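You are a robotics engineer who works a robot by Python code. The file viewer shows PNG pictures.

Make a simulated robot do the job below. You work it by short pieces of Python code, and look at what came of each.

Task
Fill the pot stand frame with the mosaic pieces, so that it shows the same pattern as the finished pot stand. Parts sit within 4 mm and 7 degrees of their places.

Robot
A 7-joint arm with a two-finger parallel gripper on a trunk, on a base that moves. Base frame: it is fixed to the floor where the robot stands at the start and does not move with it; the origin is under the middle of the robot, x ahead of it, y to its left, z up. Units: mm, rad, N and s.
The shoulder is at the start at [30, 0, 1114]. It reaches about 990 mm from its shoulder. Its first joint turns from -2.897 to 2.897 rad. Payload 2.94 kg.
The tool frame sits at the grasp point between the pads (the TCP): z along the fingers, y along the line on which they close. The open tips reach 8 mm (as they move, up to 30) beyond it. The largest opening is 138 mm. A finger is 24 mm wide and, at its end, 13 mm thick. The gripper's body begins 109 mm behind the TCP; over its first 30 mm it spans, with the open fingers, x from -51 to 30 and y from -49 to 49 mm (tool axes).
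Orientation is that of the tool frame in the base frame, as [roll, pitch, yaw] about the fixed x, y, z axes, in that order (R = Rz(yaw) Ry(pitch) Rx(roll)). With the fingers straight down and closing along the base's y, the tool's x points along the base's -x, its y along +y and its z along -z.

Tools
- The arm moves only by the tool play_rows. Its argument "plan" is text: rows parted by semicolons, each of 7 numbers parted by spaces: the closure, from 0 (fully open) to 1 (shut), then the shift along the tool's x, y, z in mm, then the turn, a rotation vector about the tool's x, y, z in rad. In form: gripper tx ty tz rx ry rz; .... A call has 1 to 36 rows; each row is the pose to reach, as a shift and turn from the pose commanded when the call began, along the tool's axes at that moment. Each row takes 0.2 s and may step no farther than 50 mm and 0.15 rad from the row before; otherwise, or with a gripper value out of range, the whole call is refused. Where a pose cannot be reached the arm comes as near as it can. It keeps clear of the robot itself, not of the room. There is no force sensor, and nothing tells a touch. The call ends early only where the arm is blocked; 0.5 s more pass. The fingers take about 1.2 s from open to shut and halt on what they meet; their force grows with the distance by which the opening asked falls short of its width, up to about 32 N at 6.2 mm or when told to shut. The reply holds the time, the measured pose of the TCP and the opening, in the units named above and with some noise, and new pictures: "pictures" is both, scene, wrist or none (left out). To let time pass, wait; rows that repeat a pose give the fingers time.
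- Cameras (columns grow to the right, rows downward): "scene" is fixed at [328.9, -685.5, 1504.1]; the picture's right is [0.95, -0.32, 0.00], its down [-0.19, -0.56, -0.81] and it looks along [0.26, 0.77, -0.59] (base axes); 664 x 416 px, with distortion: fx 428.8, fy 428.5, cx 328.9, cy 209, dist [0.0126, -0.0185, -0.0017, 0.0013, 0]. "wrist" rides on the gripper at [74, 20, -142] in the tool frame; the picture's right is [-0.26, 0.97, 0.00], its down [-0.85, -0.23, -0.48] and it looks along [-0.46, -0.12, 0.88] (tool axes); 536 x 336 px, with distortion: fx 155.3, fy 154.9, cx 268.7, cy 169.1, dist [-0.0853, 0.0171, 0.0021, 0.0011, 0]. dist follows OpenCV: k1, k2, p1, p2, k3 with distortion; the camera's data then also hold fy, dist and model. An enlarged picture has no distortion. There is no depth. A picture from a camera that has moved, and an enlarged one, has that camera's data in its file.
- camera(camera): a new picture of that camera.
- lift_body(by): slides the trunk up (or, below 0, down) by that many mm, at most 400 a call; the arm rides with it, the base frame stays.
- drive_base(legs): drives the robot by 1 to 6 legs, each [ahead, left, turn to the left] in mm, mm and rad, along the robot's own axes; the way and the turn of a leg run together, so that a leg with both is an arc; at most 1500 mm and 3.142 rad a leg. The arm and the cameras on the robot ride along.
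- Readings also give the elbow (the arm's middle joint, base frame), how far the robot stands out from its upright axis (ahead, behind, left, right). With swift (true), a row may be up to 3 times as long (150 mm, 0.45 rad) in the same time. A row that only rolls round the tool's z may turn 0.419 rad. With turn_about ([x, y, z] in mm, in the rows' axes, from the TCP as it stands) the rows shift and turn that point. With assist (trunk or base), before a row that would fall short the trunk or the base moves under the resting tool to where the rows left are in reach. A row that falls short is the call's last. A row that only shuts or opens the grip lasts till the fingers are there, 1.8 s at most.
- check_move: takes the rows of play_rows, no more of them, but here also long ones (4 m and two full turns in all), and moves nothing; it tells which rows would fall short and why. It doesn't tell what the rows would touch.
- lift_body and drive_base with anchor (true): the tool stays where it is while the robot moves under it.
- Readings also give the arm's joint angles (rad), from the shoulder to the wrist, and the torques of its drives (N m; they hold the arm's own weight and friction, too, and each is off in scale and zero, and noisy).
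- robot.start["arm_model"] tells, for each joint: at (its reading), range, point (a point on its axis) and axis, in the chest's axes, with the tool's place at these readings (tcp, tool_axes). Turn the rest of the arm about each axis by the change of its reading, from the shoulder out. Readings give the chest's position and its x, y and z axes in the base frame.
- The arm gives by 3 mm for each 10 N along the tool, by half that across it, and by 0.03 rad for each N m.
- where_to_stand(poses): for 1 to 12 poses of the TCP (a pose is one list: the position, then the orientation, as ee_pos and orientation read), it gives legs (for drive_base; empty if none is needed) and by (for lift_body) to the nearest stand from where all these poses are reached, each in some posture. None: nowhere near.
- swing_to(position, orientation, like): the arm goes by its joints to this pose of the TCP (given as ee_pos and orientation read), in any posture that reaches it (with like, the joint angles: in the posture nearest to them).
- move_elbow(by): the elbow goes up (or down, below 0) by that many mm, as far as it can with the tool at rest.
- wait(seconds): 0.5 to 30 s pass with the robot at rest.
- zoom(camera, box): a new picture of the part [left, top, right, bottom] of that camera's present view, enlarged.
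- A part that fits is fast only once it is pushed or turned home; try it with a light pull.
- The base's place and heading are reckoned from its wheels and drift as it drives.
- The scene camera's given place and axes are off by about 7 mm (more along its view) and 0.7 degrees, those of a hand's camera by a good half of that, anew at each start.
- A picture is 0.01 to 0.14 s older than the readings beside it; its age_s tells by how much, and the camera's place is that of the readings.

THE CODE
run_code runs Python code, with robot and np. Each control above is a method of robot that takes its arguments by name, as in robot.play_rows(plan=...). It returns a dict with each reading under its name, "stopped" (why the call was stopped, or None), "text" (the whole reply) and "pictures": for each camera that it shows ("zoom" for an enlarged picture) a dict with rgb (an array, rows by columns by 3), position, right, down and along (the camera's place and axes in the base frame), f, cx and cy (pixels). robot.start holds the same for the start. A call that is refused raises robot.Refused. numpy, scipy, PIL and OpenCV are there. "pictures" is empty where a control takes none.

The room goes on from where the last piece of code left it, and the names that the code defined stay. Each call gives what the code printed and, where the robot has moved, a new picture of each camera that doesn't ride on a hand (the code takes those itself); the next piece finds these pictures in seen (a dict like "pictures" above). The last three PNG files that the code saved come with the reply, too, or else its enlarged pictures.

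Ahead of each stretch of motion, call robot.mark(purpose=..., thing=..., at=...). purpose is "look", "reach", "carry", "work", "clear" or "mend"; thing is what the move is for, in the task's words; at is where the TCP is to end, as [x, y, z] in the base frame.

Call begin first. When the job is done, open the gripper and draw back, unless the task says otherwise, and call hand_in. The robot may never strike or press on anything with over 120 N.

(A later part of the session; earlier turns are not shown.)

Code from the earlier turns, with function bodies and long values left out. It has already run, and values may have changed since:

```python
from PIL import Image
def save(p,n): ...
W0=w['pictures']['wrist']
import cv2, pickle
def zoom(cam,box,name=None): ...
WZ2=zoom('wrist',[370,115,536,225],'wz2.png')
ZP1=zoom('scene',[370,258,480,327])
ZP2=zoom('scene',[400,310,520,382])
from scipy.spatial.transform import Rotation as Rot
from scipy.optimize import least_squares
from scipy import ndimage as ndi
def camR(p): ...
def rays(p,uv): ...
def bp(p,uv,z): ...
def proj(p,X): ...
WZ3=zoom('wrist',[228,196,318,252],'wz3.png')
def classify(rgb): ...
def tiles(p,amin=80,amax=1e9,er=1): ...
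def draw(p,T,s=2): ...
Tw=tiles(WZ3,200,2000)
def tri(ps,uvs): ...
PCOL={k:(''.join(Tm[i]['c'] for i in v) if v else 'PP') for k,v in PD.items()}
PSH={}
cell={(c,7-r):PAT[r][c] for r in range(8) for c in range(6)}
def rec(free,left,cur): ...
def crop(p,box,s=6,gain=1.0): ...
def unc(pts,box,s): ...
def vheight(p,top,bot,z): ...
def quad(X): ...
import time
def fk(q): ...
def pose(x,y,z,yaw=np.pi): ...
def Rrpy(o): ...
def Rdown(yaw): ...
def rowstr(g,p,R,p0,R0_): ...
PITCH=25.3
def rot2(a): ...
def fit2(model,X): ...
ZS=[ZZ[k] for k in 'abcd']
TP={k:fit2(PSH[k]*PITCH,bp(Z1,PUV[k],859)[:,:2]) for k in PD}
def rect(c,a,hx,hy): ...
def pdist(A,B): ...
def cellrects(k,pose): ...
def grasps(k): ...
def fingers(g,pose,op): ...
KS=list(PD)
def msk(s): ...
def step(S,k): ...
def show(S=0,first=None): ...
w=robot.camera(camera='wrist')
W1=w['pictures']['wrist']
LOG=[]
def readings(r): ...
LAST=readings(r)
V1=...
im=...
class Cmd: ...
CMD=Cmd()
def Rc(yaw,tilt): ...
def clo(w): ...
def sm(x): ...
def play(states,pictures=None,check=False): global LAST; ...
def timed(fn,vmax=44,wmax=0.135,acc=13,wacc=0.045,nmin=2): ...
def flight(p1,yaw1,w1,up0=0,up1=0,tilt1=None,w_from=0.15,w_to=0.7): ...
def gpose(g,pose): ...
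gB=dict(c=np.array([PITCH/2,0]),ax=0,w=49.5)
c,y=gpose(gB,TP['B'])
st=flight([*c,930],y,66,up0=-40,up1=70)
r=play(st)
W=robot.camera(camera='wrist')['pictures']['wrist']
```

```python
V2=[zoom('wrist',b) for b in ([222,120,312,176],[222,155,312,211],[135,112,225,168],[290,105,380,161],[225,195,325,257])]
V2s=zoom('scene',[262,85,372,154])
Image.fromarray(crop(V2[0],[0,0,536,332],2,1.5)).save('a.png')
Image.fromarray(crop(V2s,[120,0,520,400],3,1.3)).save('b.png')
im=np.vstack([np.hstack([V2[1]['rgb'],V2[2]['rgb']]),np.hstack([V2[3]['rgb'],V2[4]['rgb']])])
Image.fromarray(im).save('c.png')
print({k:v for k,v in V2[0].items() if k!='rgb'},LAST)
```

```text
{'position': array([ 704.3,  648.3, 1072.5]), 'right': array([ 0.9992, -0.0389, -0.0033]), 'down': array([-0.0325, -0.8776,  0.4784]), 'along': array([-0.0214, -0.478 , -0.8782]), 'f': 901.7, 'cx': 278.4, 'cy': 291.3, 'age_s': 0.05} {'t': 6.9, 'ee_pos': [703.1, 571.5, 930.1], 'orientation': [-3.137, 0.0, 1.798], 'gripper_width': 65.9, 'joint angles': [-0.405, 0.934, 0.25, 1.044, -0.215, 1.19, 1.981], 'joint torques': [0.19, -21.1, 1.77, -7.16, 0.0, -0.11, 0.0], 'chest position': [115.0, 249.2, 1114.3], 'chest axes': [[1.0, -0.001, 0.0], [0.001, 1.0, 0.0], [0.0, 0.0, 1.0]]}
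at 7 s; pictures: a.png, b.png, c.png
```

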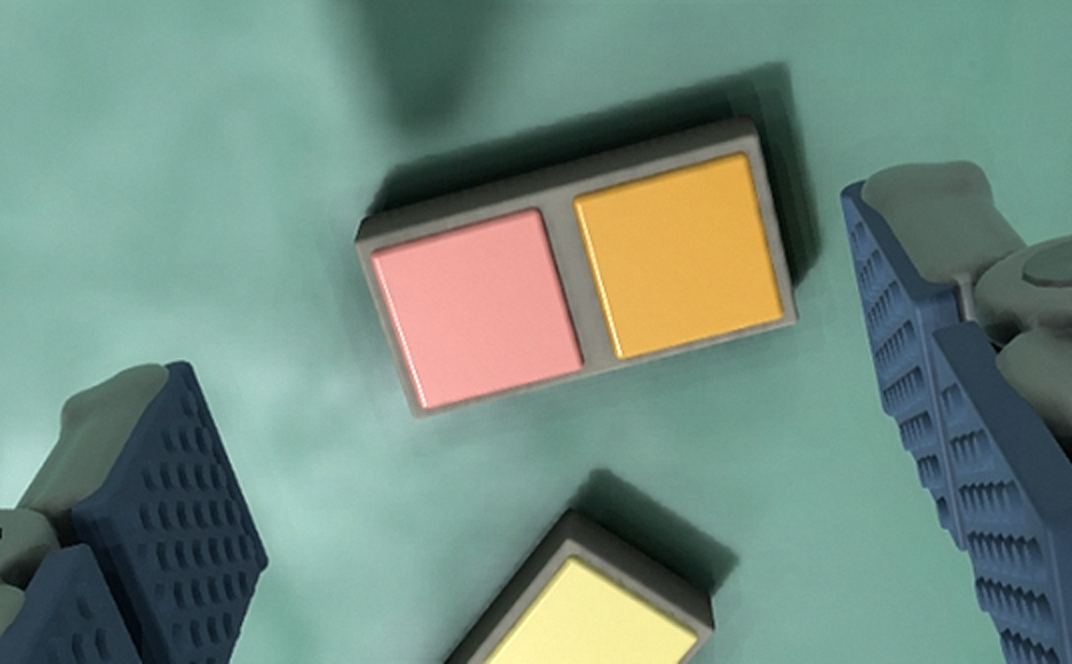

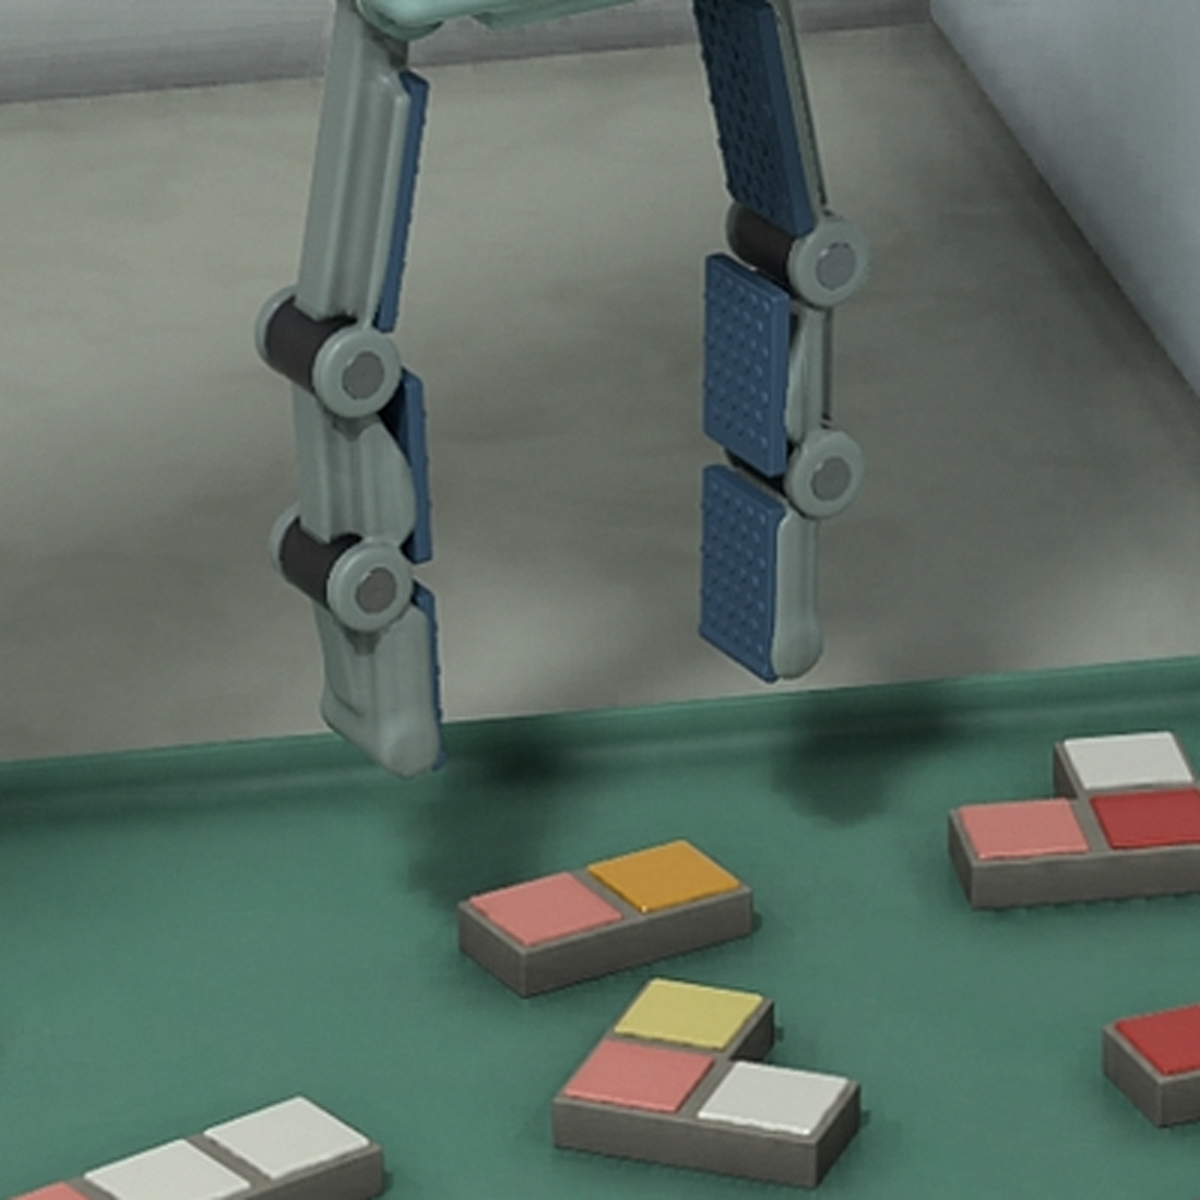

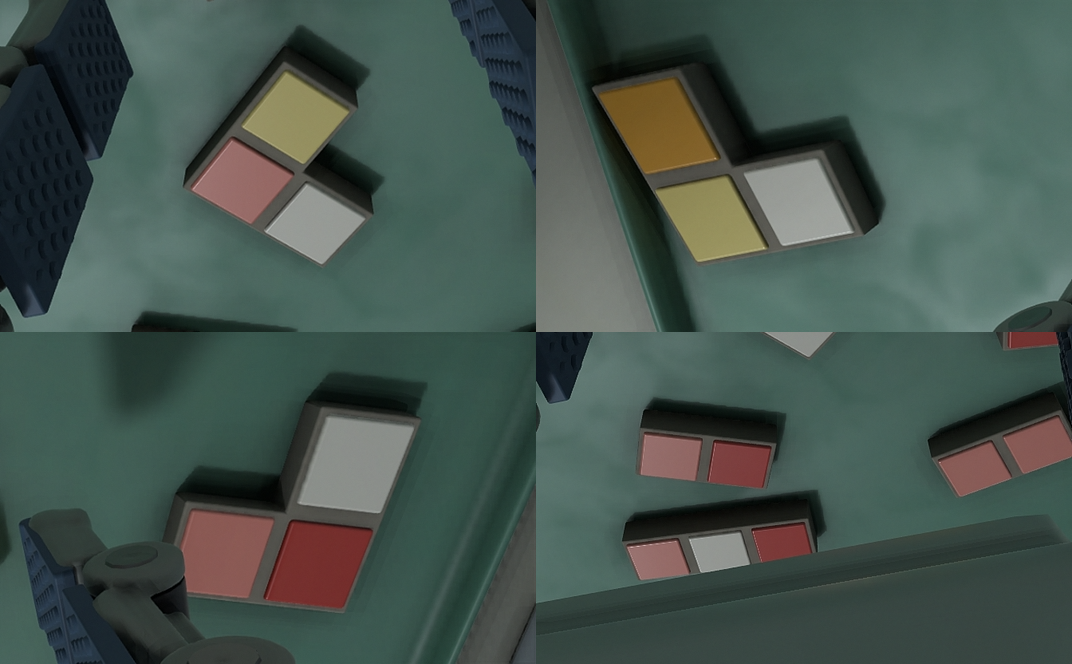

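```python
TH=0.7; TS=10.6   # tile height above the body, tile half size
def T_(R,p): T=np.eye(4);T[:3,:3]=R;T[:3,3]=p;return T
def Tv(v): return T_(Rot.from_rotvec(v[3:]).as_matrix(),v[:3])
def vT(T): return np.r_[T[:3,3],Rot.from_matrix(T[:3,:3]).as_rotvec()]
def Tflat(x,y,a,z): c,s=np.cos(a),np.sin(a);return np.array([[c,-s,0,x],[s,c,0,y],[0,0,1,z],[0,0,0,1.]])
def Trep(p): return T_(camR(p),np.array(p['position'],float))
inv=np.linalg.inv
def ap(T,X): return np.atleast_2d(X)@T[:3,:3].T+T[:3,3]
def pj(p,Xc): return Xc[...,:2]/Xc[...,2:]*p['f']+[p['cx'],p['cy']]
CELLS={k:PSH[k] for k in KS}; COLS=dict(PCOL)
CELLS['S']=np.array(list(cell),float); COLS['S']=''.join(cell.values())
SIDES=np.array([[1,0],[0,1],[-1,0],[0,-1]],float)
def feat(p):
    if 'F' not in p:
        im=cv2.GaussianBlur(p['rgb'].astype(np.float32),(0,0),0.6);r,g,b=im[...,0],im[...,1],im[...,2]
        p['F']={'R':r-g,'P':r-g,'O':r-b,'Y':(r+g)/2-b,'W':np.minimum(np.minimum(r,g),b),'im':im}
    return p['F']
def okcol(c,v):
    r,g,b=(v+1).T;gr=g/r;br=b/r
    return {'R':(gr<0.52)&(r>50),'P':(gr>0.5)&(gr<0.82)&(b/g>0.78)&(r>70),'O':(gr>0.55)&(gr<0.9)&(br<0.52),'Y':(gr>0.84)&(gr<1.1)&(br<0.78)&(r>80),'W':(gr>0.92)&(gr<1.12)&(br>0.88)&(br<1.16)&(r>95)}[c]
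def samp(a,uv): return ndi.map_coordinates(a,[uv[...,1],uv[...,0]],order=1,mode='nearest')
def edges(p,Tco,k,rng=1.5,ns=9):
    """tile edge points of object k (pose Tco in the camera, origin on tile top). returns rows: nx,ny(ray), cell i,j, side, near, colour, mm/px"""
    F=feat(p);H,Wd=p['rgb'].shape[:2];out=[];cam=inv(Tco)[:3,3]
    ts=np.linspace(-8,8,ns);step=0.08;ds=np.arange(-rng-1.0,rng+1.0+1e-6,step)
    for (ci,cj),col in zip(CELLS[k],COLS[k]):
        c=np.array([ci,cj])*PITCH;cc=ap(Tco,np.r_[c,0])
        if cc[0,2]<50: continue
        u=pj(p,cc)[0]
        if not(-60<u[0]<Wd+60 and -60<u[1]<H+60): continue
        for si,n in enumerate(SIDES):
            t=np.array([-n[1],n[0]]);X=c+ts[:,None,None]*t+(TS+ds)[None,:,None]*n
            X=np.concatenate([X,np.zeros(X.shape[:2]+(1,))],-1);Xc=X@Tco[:3,:3].T+Tco[:3,3];uv=pj(p,Xc)
            ins=(uv.min((1,2))>2)&(uv[...,0].max(1)<Wd-3)&(uv[...,1].max(1)<H-3)
            if not ins.any(): continue
            f=samp(F[col],uv);mpp=step*(len(ds)-1)/np.linalg.norm(uv[ns//2,-1]-uv[ns//2,0])
            g=-ndi.gaussian_filter1d(f,max(0.12,0.5*mpp)/step,axis=1,order=1,mode='nearest')
            m=int(1.0/step);near=float((cam[:2]-c-n*TS)@n/cam[2])
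            for a in np.nonzero(ins)[0]:
                i=m+np.argmax(g[a,m:-m])
                if i<=m or i>=len(ds)-m-1: continue
                if f[a,i-m]-f[a,min(i+int(0.7/step),len(ds)-1)]<18: continue
                j0=max(0,i-m);vin=np.array([samp(F['im'][...,q],uv[a,j0:j0+1])[0] for q in range(3)])
                if not okcol(col,vin[None])[0]: continue
                j1=min(len(ds)-1,i+int(0.7/step));vo=np.array([samp(F['im'][...,q],uv[a,j1:j1+1])[0] for q in range(3)])
                if vo[2]>vo[0]*1.12+2 or vo[1]>vo[0]*1.12+2: bad=1
                else: bad=0
                y0,y1,y2=g[a,i-1:i+2];d=0.5*(y0-y2)/(y0-2*y1+y2-1e-9)
                xc=Xc[a,i]+d*(Xc[a,i+1]-Xc[a,i])
                out.append((xc[0]/xc[2],xc[1]/xc[2],ci,cj,si,near,'RPOYW'.index(col),mpp,bad))
    return np.array(out).reshape(-1,9)
EM=np.array([0.,0.,0.,0.,0.,0.5,0.5,0.5,0.5,0.5,0.3,0.3,0.3,0.3,0.3])  # per colour: size offset, near slope, far slope
def eres(E,Tco,pitch=None,em=None):
    pitch=PITCH if pitch is None else pitch;em=EM if em is None else em
    Toc=inv(Tco);d=np.c_[E[:,:2],np.ones(len(E))]@Toc[:3,:3].T;o=Toc[:3,3];X=o[:2]-d[:,:2]*(o[2]/d[:,2])[:,None]
    n=SIDES[E[:,4].astype(int)];ci=E[:,6].astype(int);nr=E[:,5]
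    return ((X-E[:,2:4]*pitch)*n).sum(1)-TS-em[ci]-em[5+ci]*np.maximum(nr,0)-em[10+ci]*np.minimum(nr,0)
def ew(E): return 1/np.sqrt(0.08**2+(0.25*E[:,7])**2)/np.sqrt(3)*np.where(E[:,8]>0,0.3,1)
def overlay(p,objs,s=2,gain=1.3):
    im=crop(p,[0,0,p['rgb'].shape[1],p['rgb'].shape[0]],s,gain).copy()
    for k,Tco in objs:
        for c in CELLS[k]:
            q=pj(p,ap(Tco,np.c_[c*PITCH+np.array([[1,1],[1,-1],[-1,-1],[-1,1]])*TS,np.zeros(4)]))
            cv2.polylines(im,[np.round(((q+0.5)*s-0.5)*16).astype(np.int32)],True,(0,0,255),1,cv2.LINE_AA,4)
    return im
def coarse(p,Twc,k,Two,R=6):
    """best shift in the object's plane by colour score"""
    F=feat(p);H,Wd=p['rgb'].shape[:2];Tco=inv(Twc)@Two
    gx=np.arange(-R,R+.01,0.75);D=np.stack(np.meshgrid(gx,gx),-1).reshape(-1,2);sc=np.zeros(len(D));cnt=0
    ts=np.linspace(-7,7,3)
    for c,col in zip(CELLS[k],COLS[k]):
        u=pj(p,ap(Tco,np.r_[c*PITCH,0]))[0]
        if not(0<u[0]<Wd and 0<u[1]<H): continue
        cnt+=1
        for sg,rr in((1,TS-1.2),(-1,TS+1.2)):
            Q=np.array([c*PITCH+n*rr+t*np.array([-n[1],n[0]]) for n in SIDES for t in ts])
            X=Q[None]+D[:,None];X=np.concatenate([X,np.zeros(X.shape[:2]+(1,))],-1)
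            sc+=sg*np.clip(samp(F[col],pj(p,X@Tco[:3,:3].T+Tco[:3,3])),0,None).mean(1)
    if cnt==0: return None
    i=np.argmax(sc);return Two@T_(np.eye(3),np.r_[D[i],0]),sc[i]/cnt
def measure(pics,Twc,k,Two,R=6,minpts=20):
    Es=[]
    for p in pics:
        T1=Two
        if R:
            c=coarse(p,Twc,k,Two,R)
            if c is None or c[1]<12: continue
            T1=c[0]
        Tco=inv(Twc)@T1;E=edges(p,Tco,k,1.5)
        if len(E)<minpts: continue
        v=least_squares(lambda v:np.r_[eres(E,Tco@Tflat(v[0],v[1],v[2]*0.02,0))*ew(E),v*0.3],np.zeros(3),loss='soft_l1').x
        Tco=Tco@Tflat(v[0],v[1],v[2]*0.02,0);E=edges(p,Tco,k,0.8)
        if len(E)<minpts: continue
        E=E[np.abs(eres(E,Tco))<0.6];Es.append(E)
    return np.vstack(Es) if Es else np.zeros((0,9))
ZT=859.;ZF=863.
SP=np.array([*bp(WZ3,Tw[31]['uv'],863)[0,:2],np.radians(-8.5)])
VIEWS=[]
def Tobj(k): return Tflat(*SP,ZF) if k=='S' else Tflat(*TP[k],ZT)
for nm,pics in (('start',[WZ3,WZ2]),('stand',V1),('B',V2)):
    Twc=Trep(pics[0]);ob={}
    for k in KS+['S']:
        E=measure(pics,Twc,k,Tobj(k),8)
        if len(E): ob[k]=E
    VIEWS.append(dict(name=nm,T=Twc,ob=ob));print(nm,{k:(len(E),round(float(np.median(np.abs(eres(E,inv(Twc)@Tobj(k))))),1)) for k,E in ob.items()})
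```

```text
start {'A': (38, 0.2), 'B': (22, 5.5), 'C': (30, 1.2), 'D': (58, 3.0), 'E': (22, 4.0), 'F': (79, 4.1), 'G': (34, 4.5), 'H': (32, 2.2), 'I': (61, 4.2), 'J': (73, 2.1), 'K': (93, 2.7), 'M': (66, 3.5), 'O': (68, 3.2), 'S': (1145, 0.7)}
stand {'A': (106, 0.6), 'B': (94, 0.9), 'C': (78, 0.5), 'F': (212, 0.5), 'J': (108, 0.2), 'K': (114, 0.4), 'L': (129, 0.5), 'M': (88, 0.5), 'N': (90, 0.8), 'O': (72, 0.4), 'P': (108, 0.4), 'Q': (156, 0.3), 'R': (69, 0.9), 'S': (824, 2.4)}
B {'A': (96, 0.7), 'B': (72, 2.2), 'C': (99, 2.1), 'D': (85, 2.0), 'G': (61, 2.8), 'H': (48, 1.8), 'I': (57, 1.8)}
at 7 s; pictures: none, as the robot has not moved
```

```python
from scipy.sparse import lil_matrix
pics=ZS+[ZP1,ZP2];Twc=Trep(pics[0]);ob={}
for k in KS+['S']:
    To=Tobj(k);To[:2,3]+=[7,5]
    E=measure(pics,Twc,k,To,7)
    if len(E): ob[k]=E
print({k:len(E) for k,E in ob.items()})
VIEWS.append(dict(name='scene',T=Twc,ob=ob))
HE=np.zeros(6)
def BA(views,keys,poses,free_em=True,verbose=True):
    """poses: key->(x,y,a,plane) ; ob keys index poses; key[0] is the piece's letter"""
    global HE,PITCH,ZT,ZF,EM
    nv=len(views);nk=len(keys);o1=6+3+15+3;o2=o1+6*nv
    SC=np.r_[1,1,1,.005,.005,.005]
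    x0=np.r_[HE/SC,PITCH,ZT,ZF,EM,np.zeros(3),np.zeros(6*nv),np.concatenate([np.array(poses[k][:3])/[1,1,.02] for k in keys])]
    def cam(x,i):
        v=views[i];d=x[o1+6*i:o1+6*i+6]*SC;T=v['T']
        if v['name']!='scene': T=T@Tv(x[:6]*SC)
        T=T@Tv(d)
        if v['name'] in('scene','start'): T=Tflat(x[24],x[25],x[26]*0.002,0)@T
        return T
    def blocks(x):
        yield [list(range(6))],x[:6]*SC/np.r_[3,3,3,.006,.006,.006]
        yield [list(range(9,27))],np.r_[x[9:14]/0.3,(x[14:19]-0.5)/0.4,(x[19:24]-0.2)/0.3,x[24:27]/8]
        for i,v in enumerate(views):
            d=x[o1+6*i:o1+6*i+6]*SC;ids=list(range(o1+6*i,o1+6*i+6))
            yield [ids],d/(np.r_[7,7,7,.012,.012,.012] if v['name']=='scene' else np.r_[.6,.6,.6,.0015,.0015,.0015])
            Tcw=inv(cam(x,i))
            for k,E in v['ob'].items():
                if k not in keys: continue
                j=o2+3*keys.index(k);z=x[7] if poses[k][3]=='t' else x[8]
                r=eres(E,Tcw@Tflat(x[j],x[j+1],x[j+2]*.02,z),x[6],x[9:24])*ew(E)
                yield [list(range(27)),ids,[j,j+1,j+2]],np.sign(r)*np.sqrt(2*(np.sqrt(1+r*r)-1))
    def f(x): return np.concatenate([b for _,b in blocks(x)])
    x=x0.copy()
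    n=len(f(x));Sp=lil_matrix((n,len(x)),dtype=bool);a=0
    for ids,b in blocks(x):
        Sp[a:a+len(b),sum(ids,[])]=True;a+=len(b)
    from scipy.optimize._numdiff import approx_derivative,group_columns
    Sp=Sp.tocsr();gr=group_columns(Sp)
    for it in range(14):
        r=f(x);J=approx_derivative(f,x,method='2-point',abs_step=1e-4,f0=r,sparsity=(Sp,gr));Hs=(J.T@J).toarray()+1e-6*np.eye(len(x))
        dx=-np.linalg.solve(Hs,J.T@r);st=1.
        while st>0.01 and (f(x+st*dx)**2).sum()>(r**2).sum(): st/=2
        x=x+st*dx
        if np.abs(st*dx).max()<2e-3: break
    sd=np.sqrt(np.diag(inv(Hs)))
    HE=x[:6]*SC;PITCH,ZT,ZF=x[6:9];EM=x[9:24].copy()
    for i,v in enumerate(views): v['Tc']=cam(x,i);v['d']=x[o1+6*i:o1+6*i+6]*SC
    out={k:x[o2+3*j:o2+3*j+3]*[1,1,.02] for j,k in enumerate(keys)}
    if verbose:
        print('it',it,'rms',np.sqrt((r**2).mean()).round(2),'HE',(HE*[1,1,1,1e3,1e3,1e3]).round(2),'sd',(sd[:6]*[1,1,1,5,5,5]).round(2));print('pitch,zt,zf',x[6:9].round(3),sd[6:9].round(3),'odo',x[24:27].round(1));print('EM',EM.round(2))
        for v in views: print(v['name'],(v['d']*[1,1,1,1e3,1e3,1e3]).round(1))
    return out
POSE={k:(*TP[k],'t') for k in KS};POSE['S']=(*SP,'f')
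t0=time.time();out=BA(VIEWS,list(POSE),POSE);print(time.time()-t0)
for k in KS: TP[k]=out[k]
SP=out['S'];print(SP,{k:v.round(2) for k,v in TP.items()})
```

```text
{'A': 63, 'B': 62, 'C': 123, 'D': 126, 'E': 68, 'F': 66, 'G': 62, 'H': 80, 'I': 212, 'J': 106, 'K': 148, 'L': 311, 'M': 200, 'N': 135, 'O': 63, 'P': 132, 'Q': 180, 'R': 53, 'S': 2044}
it 13 rms 1.04 HE [ 4.16  7.15  3.74 -1.01 -1.    2.81] sd [1.84 1.97 2.51 0.87 1.95 3.32]
pitch,zt,zf [ 25.114 866.193 870.029] [0.075 3.    2.997] odo [ 2.6  2.6 -0.2]
EM [-0.12 -0.09 -0.09 -0.09 -0.25  0.67  0.7   0.66  0.63  0.44  0.13  0.12
  0.17  0.14 -0.  ]
start [-0.  -0.3  0.7 -1.5 -0.6  0.3]
stand [0.3 0.  0.1 0.  1.1 0.5]
B [-0.1  0.6 -0.7  1.5 -0.6 -0.6]
scene [ 0.  -5.3  0.5 -3.4 -0.9  0.6]
8.802076578140259
[ 6.32713698e+02 -3.05334160e+02 -1.46147355e-01] {'A': array([542.34, 592.95,  -1.43]), 'B': array([6.9449e+02, 5.6480e+02, 2.3000e-01]), 'C': array([ 7.8861e+02,  5.6768e+02, -1.6000e-01]), 'D': array([706.4 , 516.27,  -2.23]), 'E': array([7.8844e+02, 4.7861e+02, 8.0000e-02]), 'F': array([5.7869e+02, 4.7782e+02, 3.4000e-01]), 'G': array([7.7259e+02, 4.1162e+02, 4.6000e-01]), 'H': array([ 6.6155e+02,  4.2204e+02, -2.0000e-01]), 'I': array([6.5102e+02, 3.6597e+02, 1.4000e-01]), 'J': array([544.36, 377.17,   1.47]), 'K': array([530.11, 324.97,  -1.71]), 'L': array([6.0106e+02, 2.7178e+02, 5.0000e-02]), 'M': array([766.9 , 291.11,  -1.36]), 'N': array([717.94, 227.95,  -0.98]), 'O': array([500.44, 233.13,  -1.78]), 'P': array([550.27, 184.04,  -1.62]), 'Q': array([604.88, 190.28,  -0.9 ]), 'R': array([761.88, 138.97,  -0.97])}
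at 7 s; pictures: none, as the robot has not moved
```

```python
np.set_printoptions(suppress=True,linewidth=160)
Vf=zoom('wrist',[205,140,295,196]);Vg=zoom('wrist',[262,125,352,181])
def grid(im,box,s,step=10):
    im=im.copy()
    for u in range((box[0]//step+1)*step,box[2],step):
        x=int((u-box[0]+0.5)*s);cv2.line(im,(x,0),(x,8),(255,255,0),1);cv2.putText(im,str(u),(x-12,20),0,0.35,(255,255,0),1)
    for v in range((box[1]//step+1)*step,box[3],step):
        y=int((v-box[1]+0.5)*s);cv2.line(im,(0,y),(8,y),(255,255,0),1);cv2.putText(im,str(v),(10,y+4),0,0.35,(255,255,0),1)
    return im
b1=[20,165,160,305];b2=[390,70,530,260]
save({'rgb':grid(crop(V2[0],b1,6,2.0),b1,6)},'a.png');save({'rgb':grid(crop(V2[0],b2,5,2.0),b2,5)},'b.png')
Ms=[]
for p,rd in((W0,robot.start),(W1,dict(ee_pos=[436.9,104.6,1121.7],orientation=[3.14,0.001,3.14])),(V2[0],LAST)):
    Ms.append(inv(T_(Rrpy(rd['orientation']),rd['ee_pos']))@Trep(p));print(Ms[-1][:3].round(4))
```

```text
[[  -0.2607   -0.8497   -0.4583   74.3681]
 [   0.9654   -0.2283   -0.1258   19.4842]
 [   0.0023   -0.4752    0.8799 -143.3436]]
[[  -0.2614   -0.8488   -0.4596   74.1867]
 [   0.9652   -0.2281   -0.1277   19.01  ]
 [   0.0035   -0.477     0.8789 -143.3442]]
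[[  -0.2629   -0.8477   -0.4608   74.5559]
 [   0.9648   -0.2316   -0.1245   17.8145]
 [  -0.0012   -0.4773    0.8787 -142.4833]]
at 7 s; pictures: a.png, b.png
```

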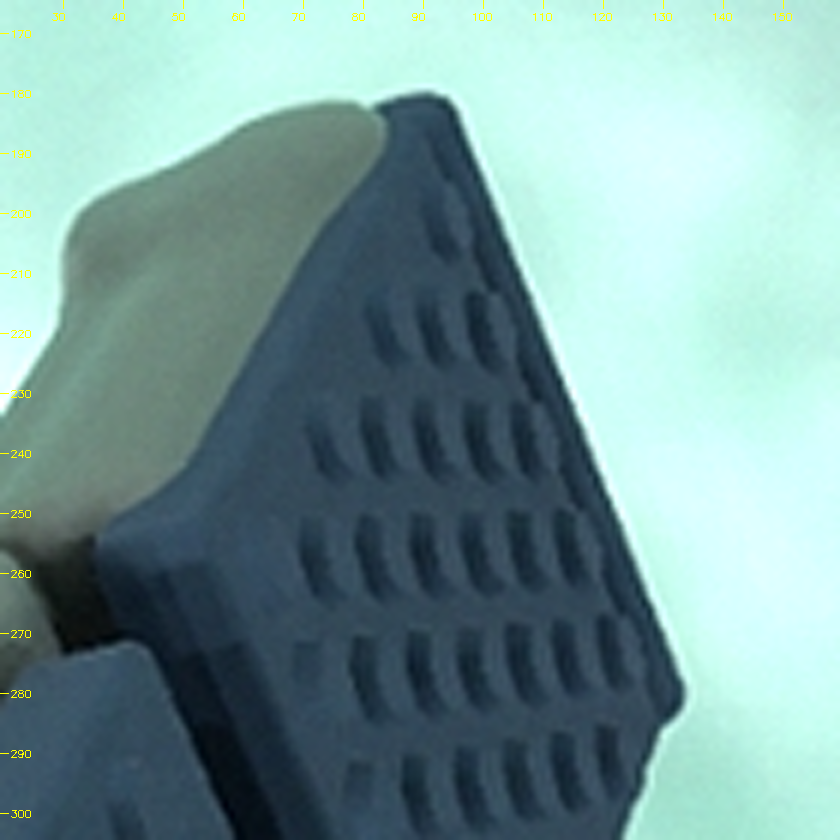

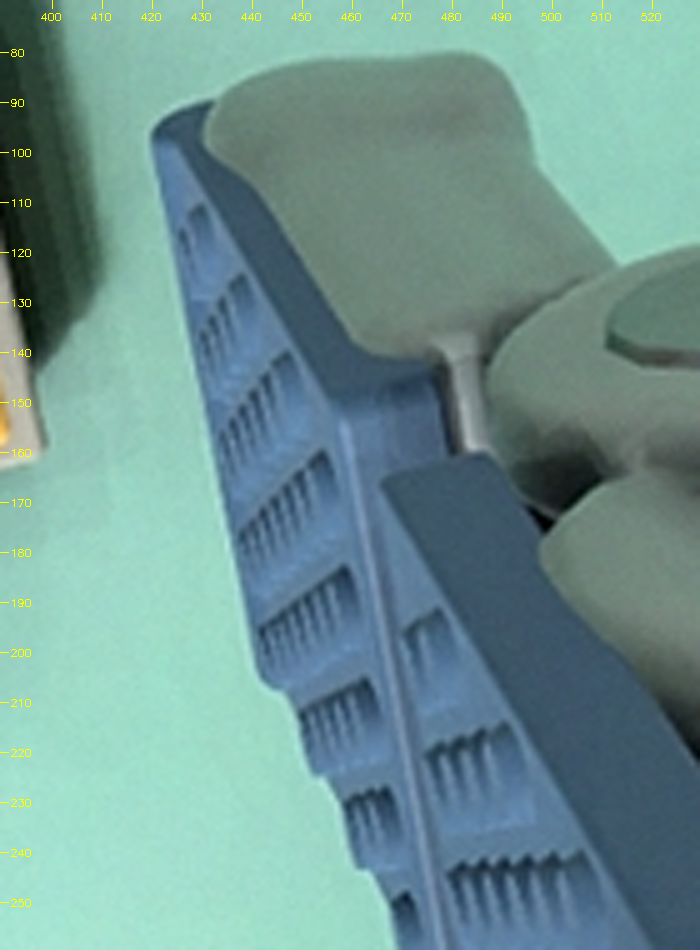

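```python
MN=T_(Rot.from_matrix([m[:3,:3] for m in Ms]).mean().as_matrix(),np.mean([m[:3,3] for m in Ms],0))
def tipfit(p,uv,M):
    d=rays(p,uv)@M[:3,:3].T;o=M[:3,3]
    for z in (18,22,24,26,28,30):
        X=o+d*((z-o[2])/d[:,2])[:,None]
        print(z,X[:,:2].round(2).tolist(),'sep',((X[2:,1]-X[:2,1])).round(2),'wid',(X[0,0]-X[1,0]).round(2),(X[2,0]-X[3,0]).round(2),'ctr',X.mean(0).round(2))
tipfit(V2[0],[(94.3,180.3),(134,280.5),(419.7,95),(441.3,205.5)],MN)
print()
tipfit(V2[0],[(94.3,180.3),(134,280.5),(419.7,95),(441.3,205.5)],MN@Tv(HE))
Vo=V1[0];b=[310,85,440,230];save({'rgb':grid(crop(Vo,b,6,2.0),b,6)},'a.png')
b=[120,60,200,180];save({'rgb':grid(crop(V1[5],b,6,2.0),b,6)},'b.png');save(V1[6],'c.png')
```

```text
18 [[22.55, -31.88], [0.18, -31.81], [22.63, 31.08], [0.16, 30.99]] sep [62.96 62.8 ] wid 22.37 22.47 ctr [11.38 -0.41 18.  ]
22 [[21.26, -33.14], [-1.66, -33.07], [21.35, 31.39], [-1.68, 31.29]] sep [64.53 64.36] wid 22.92 23.03 ctr [ 9.82 -0.88 22.  ]
24 [[20.62, -33.77], [-2.58, -33.7], [20.71, 31.54], [-2.6, 31.45]] sep [65.31 65.14] wid 23.2 23.31 ctr [ 9.03 -1.12 24.  ]
26 [[19.97, -34.4], [-3.51, -34.33], [20.06, 31.69], [-3.52, 31.6]] sep [66.09 65.92] wid 23.48 23.59 ctr [ 8.25 -1.36 26.  ]
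28 [[19.33, -35.03], [-4.43, -34.95], [19.42, 31.85], [-4.44, 31.75]] sep [66.87 66.7 ] wid 23.76 23.87 ctr [ 7.47 -1.6  28.  ]
30 [[18.69, -35.65], [-5.35, -35.58], [18.78, 32.0], [-5.36, 31.9]] sep [67.65 67.48] wid 24.03 24.14 ctr [ 6.69 -1.83 30.  ]

18 [[13.59, -30.15], [-8.81, -30.16], [13.49, 32.88], [-9.02, 32.72]] sep [63.03 62.88] wid 22.4 22.51 ctr [ 2.31  1.32 18.  ]
22 [[12.3, -31.41], [-10.66, -31.42], [12.2, 33.18], [-10.87, 33.02]] sep [64.59 64.44] wid 22.96 23.06 ctr [ 0.74  0.84 22.  ]
24 [[11.66, -32.04], [-11.58, -32.05], [11.55, 33.33], [-11.79, 33.17]] sep [65.38 65.22] wid 23.24 23.34 ctr [-0.04  0.6  24.  ]
26 [[11.01, -32.67], [-12.5, -32.68], [10.91, 33.48], [-12.72, 33.32]] sep [66.16 66.  ] wid 23.51 23.62 ctr [-0.82  0.36 26.  ]
28 [[10.37, -33.3], [-13.42, -33.31], [10.26, 33.64], [-13.64, 33.47]] sep [66.94 66.78] wid 23.79 23.9 ctr [-1.61  0.12 28.  ]
30 [[9.73, -33.93], [-14.34, -33.94], [9.62, 33.79], [-14.56, 33.62]] sep [67.72 67.56] wid 24.07 24.18 ctr [-2.39 -0.12 30.  ]
at 7 s; pictures: a.png, b.png, c.png
```

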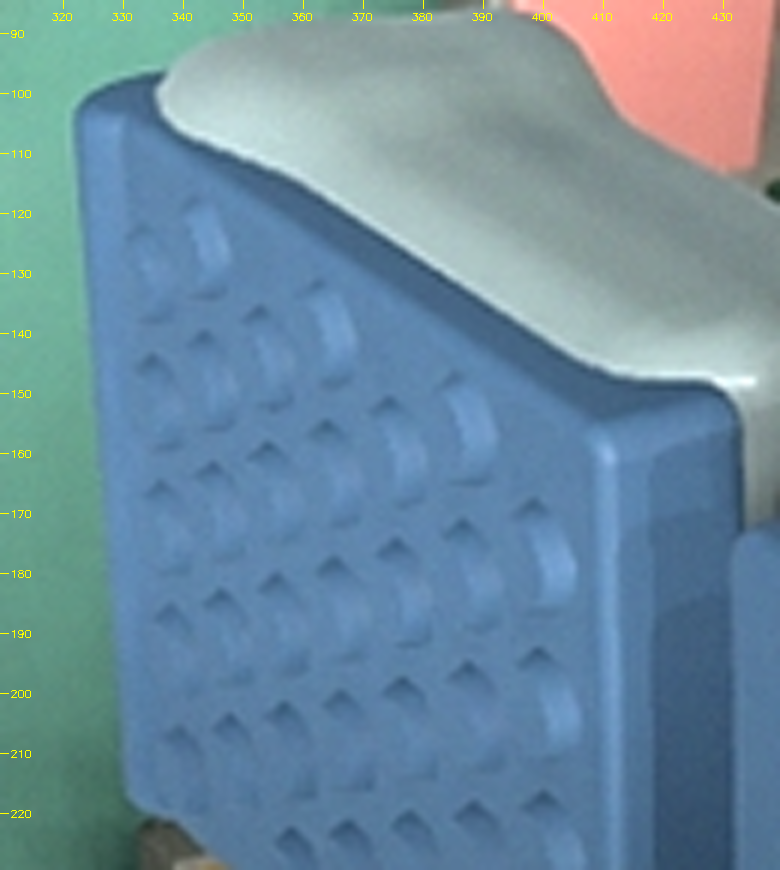

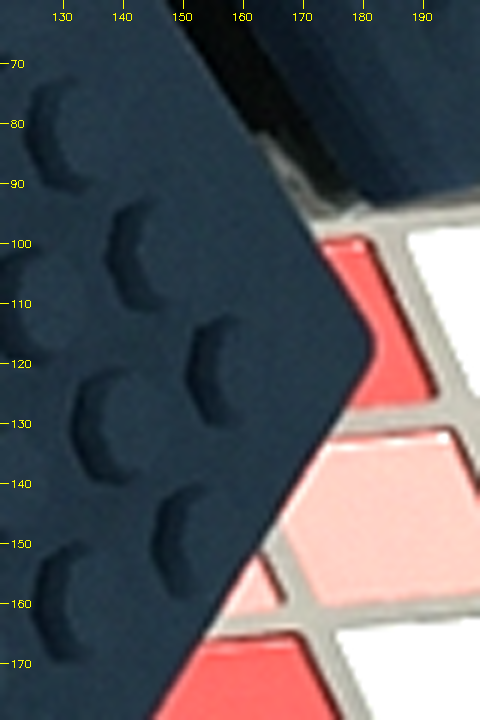

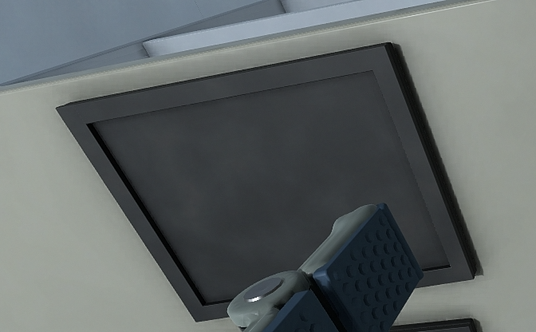

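```python
def withT(p,T): return dict(p,position=T[:3,3],right=T[:3,0],down=T[:3,1],along=T[:3,2])
TSC=[v for v in VIEWS if v['name']=='scene'][0]['Tc'];TB=[v for v in VIEWS if v['name']=='B'][0]['Tc']
b=[335,195,405,240];b2=[215,225,285,270]
save({'rgb':np.vstack([grid(crop(V2s,b,12,1.6),b,12,5),grid(crop(V2s,b2,12,1.6),b2,12,5)])},'a.png')
M=MN@Tv(HE);Ttool=TB@inv(M);print(Ttool.round(3))
for w_,s_ in (((419.7,95),(352.8,211.5)),((441.3,205.5),(377.3,227.3)),((134,280.5),(267.5,256))):
    X,e=tri([withT(V2[0],TB),withT(V2s,TSC)],[w_,s_]);print(X.round(2),np.round(e,2),ap(inv(Ttool),X).round(2))
b=[360,190,440,290];save({'rgb':grid(crop(V1[6],b,8,2.0),b,8)},'b.png')
d=np.vstack([rays(V1[6],[(383.5,202.5),(424,276.5)]),rays(V1[0],[(322,100.5),(330.5,218)])])@M[:3,:3].T;o=M[:3,3]
for z in (4,6,8,10,12):
    X=o+d*((z-o[2])/d[:,2])[:,None];print(z,X[:,:2].round(2).tolist(),'sep',((X[2:,1]-X[:2,1])).round(2),X.mean(0).round(2))
```

```text
[[ -0.224   0.975  -0.003 702.225]
 [  0.975   0.224  -0.001 571.325]
 [  0.     -0.003  -1.    930.376]
 [  0.      0.      0.      1.   ]]
[732.53 589.19 903.5 ] [0.07 0.07] [[10.62 33.61 26.79]]
[738.38 565.72 903.24] [0.72 0.72] [[-13.57  34.05  27.05]]
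[672.59 551.12 903.04] [0.24 0.24] [[-13.04 -33.34  27.42]]
4 [[11.94, -67.7], [-12.06, -67.5], [11.91, 68.58], [-11.71, 68.43]] sep [136.28 135.93] [0.02 0.45 4.  ]
6 [[11.22, -68.9], [-13.11, -68.7], [11.18, 69.23], [-12.76, 69.07]] sep [138.13 137.78] [-0.87  0.18  6.  ]
8 [[10.49, -70.1], [-14.17, -69.9], [10.46, 69.88], [-13.81, 69.72]] sep [139.98 139.62] [-1.76 -0.1   8.  ]
10 [[9.76, -71.3], [-15.22, -71.1], [9.73, 70.53], [-14.86, 70.37]] sep [141.83 141.47] [-2.65 -0.37 10.  ]
12 [[9.03, -72.5], [-16.28, -72.3], [9.0, 71.18], [-15.91, 71.02]] sep [143.69 143.32] [-3.54 -0.65 12.  ]
at 7 s; pictures: a.png, b.png
```

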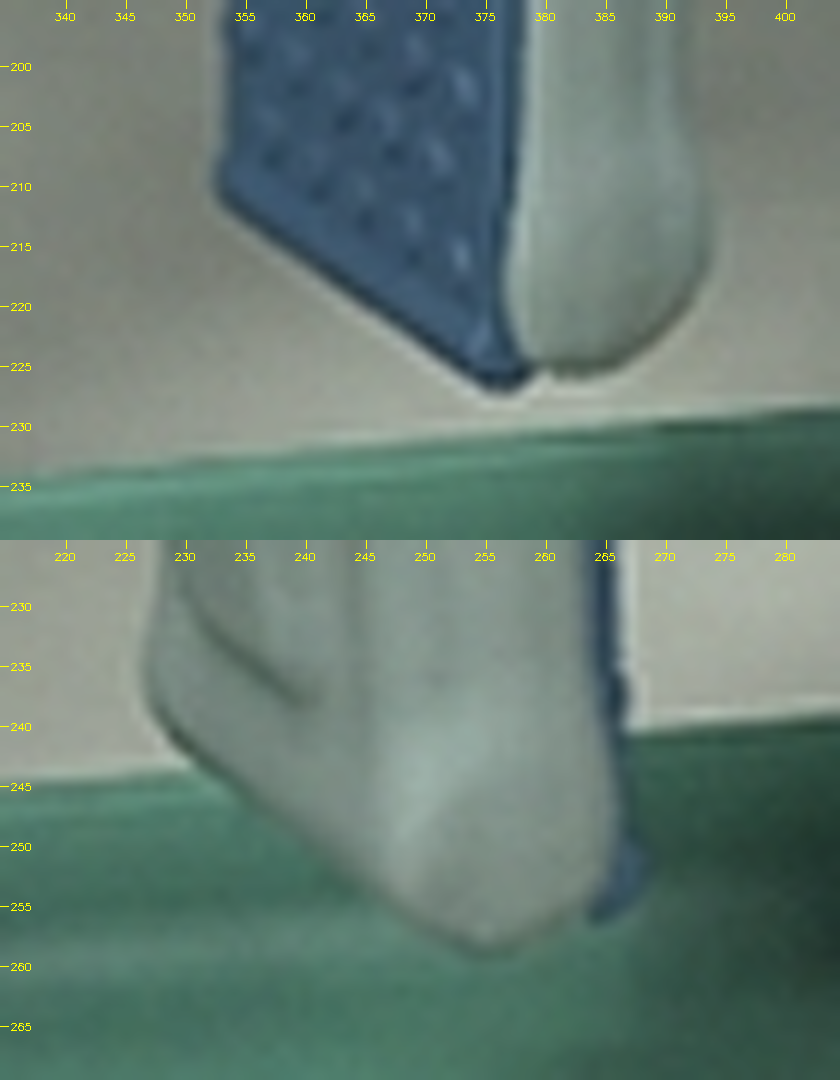

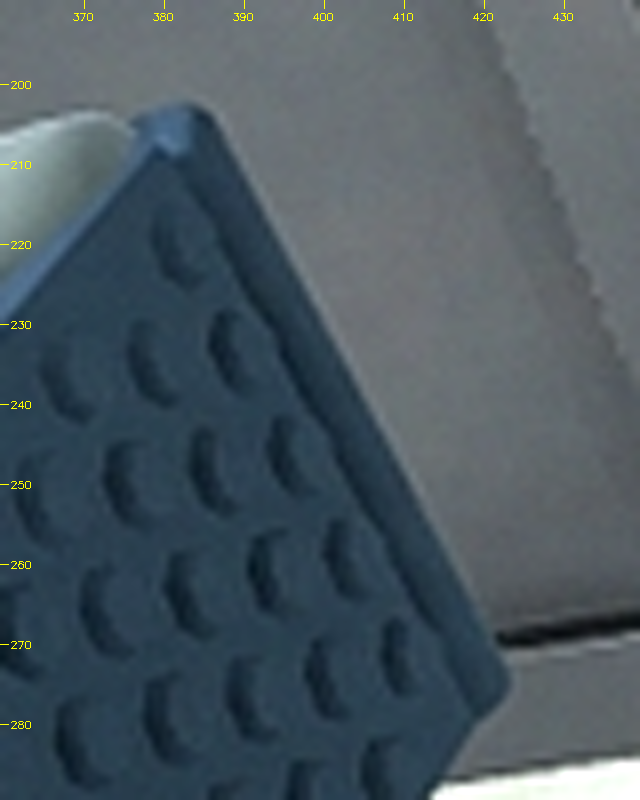

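```python
M=T_(np.eye(3),[1.2,-0.2,0])@MN@Tv(HE)   # camera in the finger-centred tool frame
def tipz(w): d=(w-36)/2;return 28.7-(70-np.sqrt(70**2-d*d))
def yawof(T): return np.arctan2(T[1,0],T[0,0])
def wrap(a): return (a+np.pi)%(2*np.pi)-np.pi
def line(p1,yaw1=None,w1=None,tilt1=None,lead=0.6,**kw):
    """straight move; the sideways part, turn and opening are done in the first part"""
    p0,y0,t0,w0=CMD.p.copy(),CMD.yaw,CMD.tilt.copy(),CMD.w;p1=np.array(p1,float)
    yaw1=y0 if yaw1 is None else yaw1;w1=w0 if w1 is None else w1;t1=t0 if tilt1 is None else np.array(tilt1)
    def fn(s):
        h=sm(s/lead) if lead<1 else s
        return (np.r_[p0[:2]+(p1-p0)[:2]*h,p0[2]+(p1[2]-p0[2])*s],y0+(yaw1-y0)*h,t0+(t1-t0)*h,w0+(w1-w0)*h)
    return timed(fn,**kw)
def grip(st,w): return st+[(st[-1][0],st[-1][1],st[-1][2],w)]
Ttool=TB@inv(M)
gB=dict(c=np.array([PITCH/2,0]),ax=0,w=2*PITCH-1.1)
c,y=gpose(gB,TP['B']);des=np.r_[c,ZT-TH-4+tipz(gB['w'])]
p1=CMD.p+des-Ttool[:3,3];y1=CMD.yaw+wrap(y-yawof(Ttool));print(des,p1,y1-CMD.yaw)
robot.mark(purpose='reach',thing='pink-orange mosaic piece',at=p1.tolist())
r=play(grip(line(p1,y1,59,acc=8),gB['w']-3))
V3=[zoom('wrist',b) for b in ([222,135,312,191],[222,170,312,226],[100,112,200,175],[310,105,410,168])];V3s=zoom('scene',[262,95,372,164])
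Image.fromarray(crop(V3[0],[0,0,536,332],2,1.5)).save('a.png')
Image.fromarray(crop(V3s,[180,130,480,330],4,1.3)).save('b.png')
```

```text
[706.72759702 567.62884193 889.8843908 ] [704.08755196 569.32960111 889.50889925] 0.0013714314793782378
[6 rows] t=8.7 cmd=[704.1 569.3 889.5] err=[ 0.8 -1.2  1.1] rot(mrad)=[-3.  4.  0.] w=46.0/46.1 q=[-0.401, 0.986, 0.236, 1.061, -0.218, 1.121, 1.974] chest=[115.0, 249.2, 1114.3]
at 9 s; pictures: scene, a.png, b.png
```

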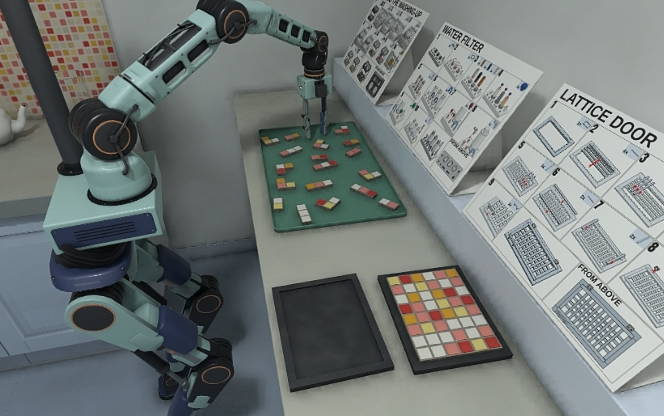

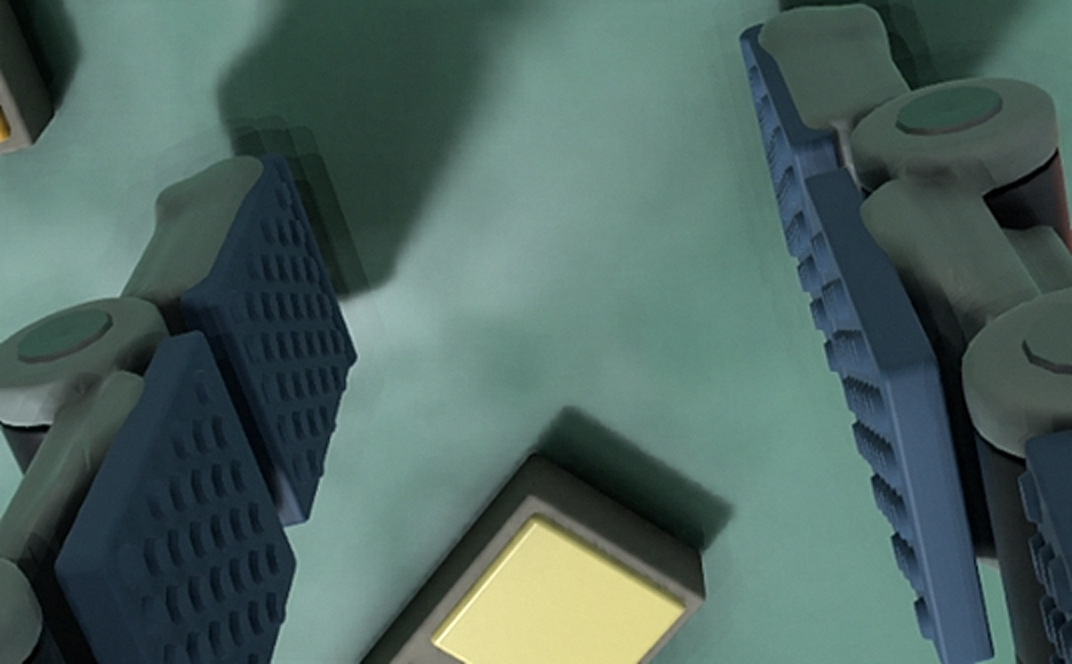

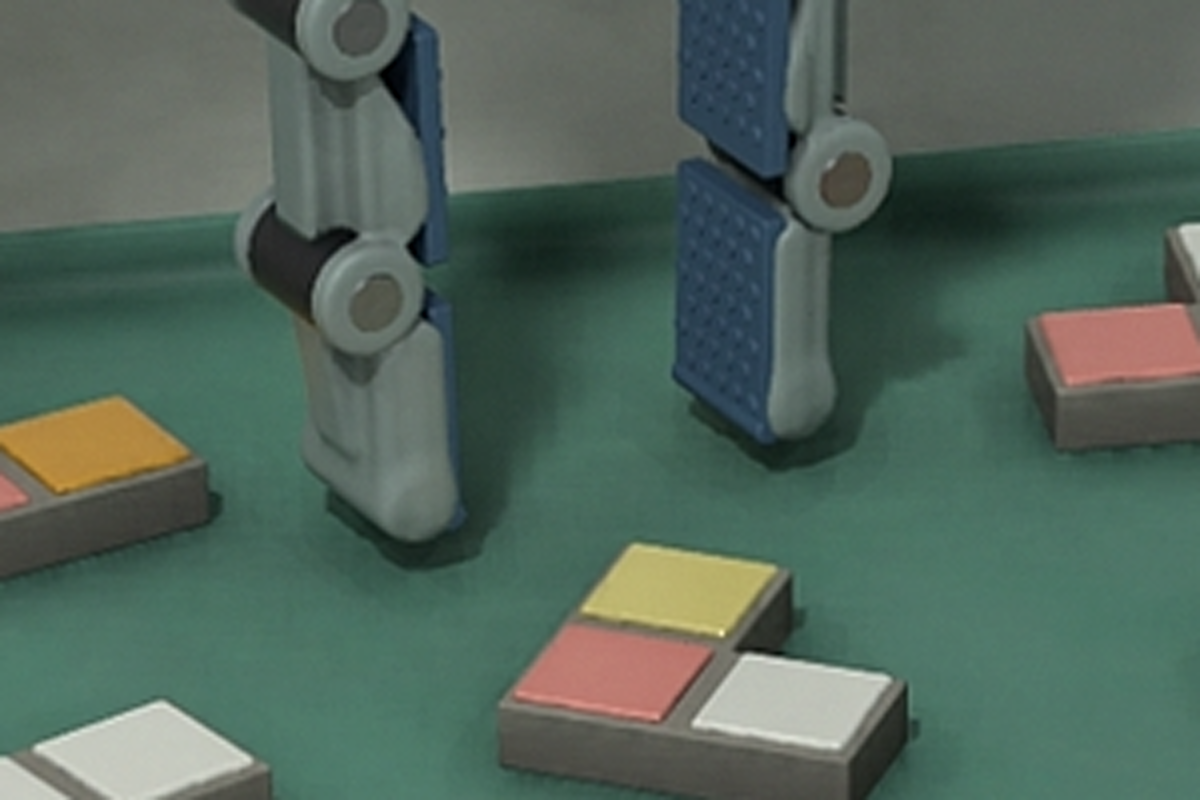

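```python
W=robot.camera(camera='wrist')['pictures']['wrist'];Image.fromarray(W['rgb']).resize((1072,672),Image.LANCZOS).save('w.png')
Zs=zoom('scene',[250,110,420,240],'a.png')
V3.append(zoom('wrist',[160,125,250,181],'b.png'))
Twc=Trep(V3[0])@Tv(HE)
for t in tiles(V3[-1],500,20000): print(t['c'],bp(withT(V3[-1],Twc),t['uv'],ZT).round(1))
print(TP['B'],LAST)
```

```text
P [[620.4 580.6 866.2]]
O [[642.1 593.4 866.2]]
[694.49456141 564.7958065    0.22757695] {'t': 8.7, 'ee_pos': [704.9, 568.1, 890.6], 'orientation': [-3.137, 0.002, 1.798], 'gripper_width': 46.0, 'joint angles': [-0.401, 0.986, 0.236, 1.061, -0.218, 1.121, 1.974], 'joint torques': [-0.1, -20.79, 1.8, -7.24, 0.01, -0.03, -0.03], 'chest position': [115.0, 249.2, 1114.3], 'chest axes': [[1.0, -0.001, 0.0], [0.001, 1.0, 0.0], [0.0, 0.0, 1.0]]}
at 9 s; pictures: w.png, a.png, b.png
```

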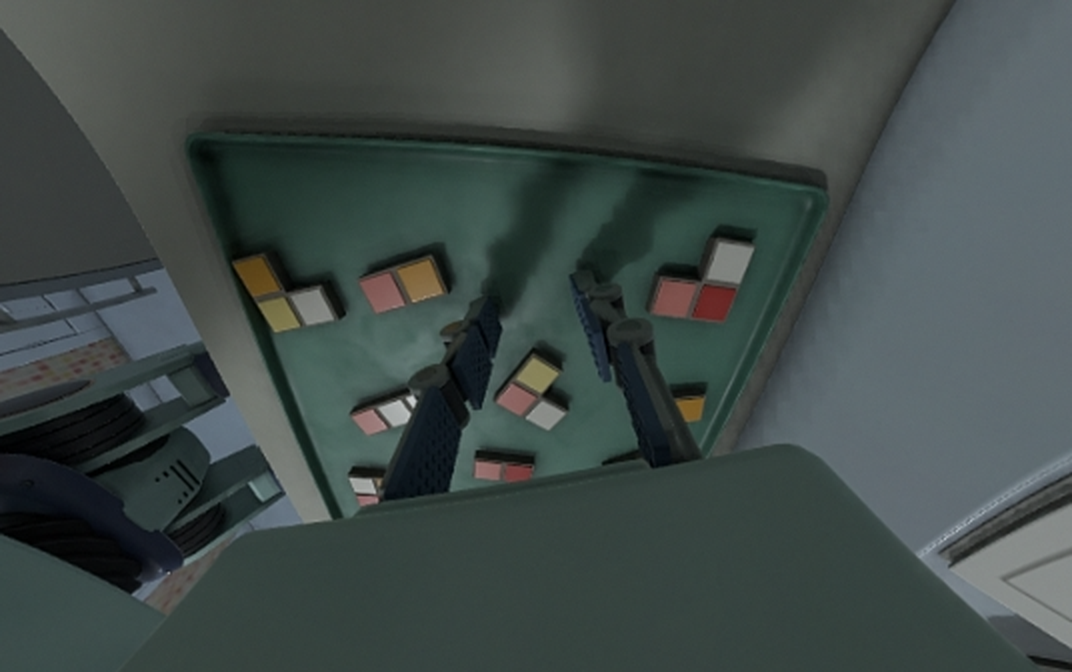

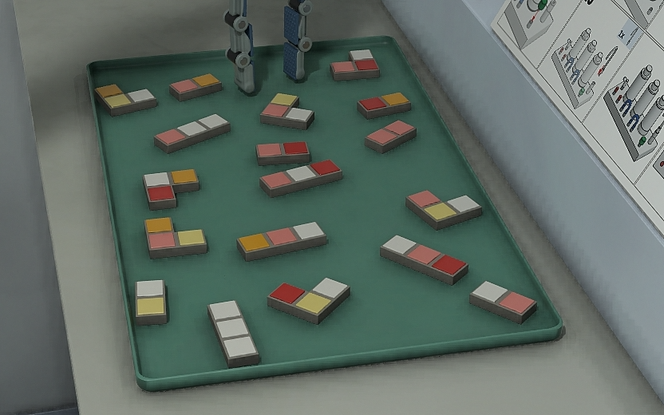

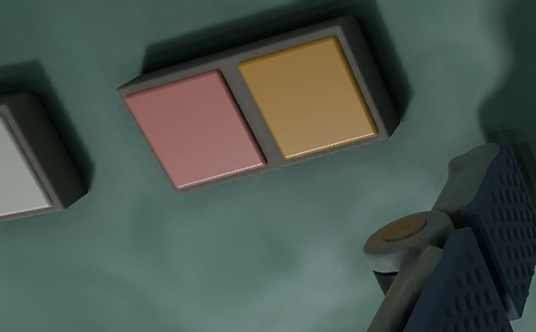

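```python
def rob(r): return np.sign(r)*np.sqrt(2*(np.sqrt(1+r*r)-1))
SC=np.r_[1,1,1,.005,.005,.005]
def fitcam(T0,ob,poses,free=(),sig=(.7,.002),psig=None):
    """camera pose from edge points of mapped objects; objects in free may shift in their plane"""
    free=[k for k in free if k in ob]
    def P(x,k):
        if k in free: j=6+3*free.index(k);return poses[k]@Tflat(x[j],x[j+1],x[j+2]*.02,0)
        return poses[k]
    def f(x):
        Tcw=inv(T0@Tv(x[:6]*SC))
        return np.concatenate([x[:3]/sig[0],x[3:6]*.005/sig[1]]+[x[6+3*i:9+3*i]/(psig or {}).get(k,10) for i,k in enumerate(free)]+[rob(eres(E,Tcw@P(x,k))*ew(E)) for k,E in ob.items()])
    s=least_squares(f,np.zeros(6+3*len(free)));x=s.x
    return T0@Tv(x[:6]*SC),{k:P(x,k) for k in free},x[:6]*SC,np.sqrt((s.fun**2).mean())
TP['B']=fit2(PSH['B']*PITCH,np.array([[620.4,580.6],[642.1,593.4]]))
T0=Trep(V3[0])@Tv(HE);ob={}
for k in KS:
    E=measure(V3,T0,k,Tobj(k),4)
    if len(E): ob[k]=E
T3,fr,d,rms=fitcam(T0,ob,{k:Tobj(k) for k in ob},['B']);print({k:len(E) for k,E in ob.items()},d,rms)
def p3(T): return np.r_[T[:2,3],yawof(T)]
TP['B']=p3(fr['B']);Tt=T3@inv(M);print(Tt.round(3),TP['B'])
p=V3[0]
d=rays(p,unc([(281,155),(357,357),(739,36),(783,248)],[0,0],2))@M[:3,:3].T;o=M[:3,3]
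for z in (27,28,29,30):
    X=o+d*((z-o[2])/d[:,2])[:,None];print(z,X[:,:2].round(2).tolist(),'sep',((X[2:,1]-X[:2,1])).round(2),X.mean(0).round(2))
for w_,s_ in (((739,36),(674,378)),((783,248),(768,444)),((357,357),(463,525))):
    X,e=tri([withT(p,T3),withT(V3s,TSC)],[unc([w_],[0,0],2)[0],unc([s_],[180,130],4)[0]]);print(X.round(2),np.round(e,2),ap(inv(Tt),X).round(2))
q=withT(V3s,TSC);o=unc([(500,708),(500,766),(849,763),(1057,393),(1057,450),(207,463),(207,520)],[180,130],4)
print('heights',vheight(q,o[0],o[1],ZT-TH),vheight(q,o[3],o[4],ZT-TH),vheight(q,o[5],o[6],ZT-TH))
b=[250,0,420,160];save({'rgb':grid(crop(V3[-1],b,6,2.0),b,6)},'a.png')
```

```text
{'A': 100, 'B': 36, 'C': 108, 'D': 97} [-1.24527583  1.67169762 -1.21835845 -0.00007351  0.00091451 -0.00060514] 0.7539545829377063
[[ -0.225   0.974  -0.003 706.794]
 [  0.974   0.225   0.    566.161]
 [  0.001  -0.003  -1.    890.813]
 [  0.      0.      0.      1.   ]] [618.26879939 578.4283129    0.24204475]
27 [[12.12, -23.17], [-11.29, -22.99], [11.94, 23.39], [-10.91, 22.88]] sep [46.57 45.87] [ 0.46  0.03 27.  ]
28 [[11.8, -23.43], [-11.75, -23.25], [11.61, 23.41], [-11.37, 22.9]] sep [46.84 46.14] [ 0.07 -0.09 28.  ]
29 [[11.48, -23.69], [-12.21, -23.5], [11.29, 23.43], [-11.82, 22.91]] sep [47.11 46.41] [-0.31 -0.21 29.  ]
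30 [[11.16, -23.94], [-12.67, -23.76], [10.97, 23.44], [-12.28, 22.92]] sep [47.39 46.68] [-0.7  -0.33 30.  ]
[726.99 582.85 863.2 ] [0.12 0.12] [[11.7  23.51 27.55]]
[732.5  559.93 862.68] [0.94 0.94] [[-11.87  23.73  28.06]]
[686.47 549.6  862.96] [0.25 0.25] [[-11.59 -23.44  27.91]]
heights 8.6 8.75 8.65
at 9 s; pictures: a.png
```

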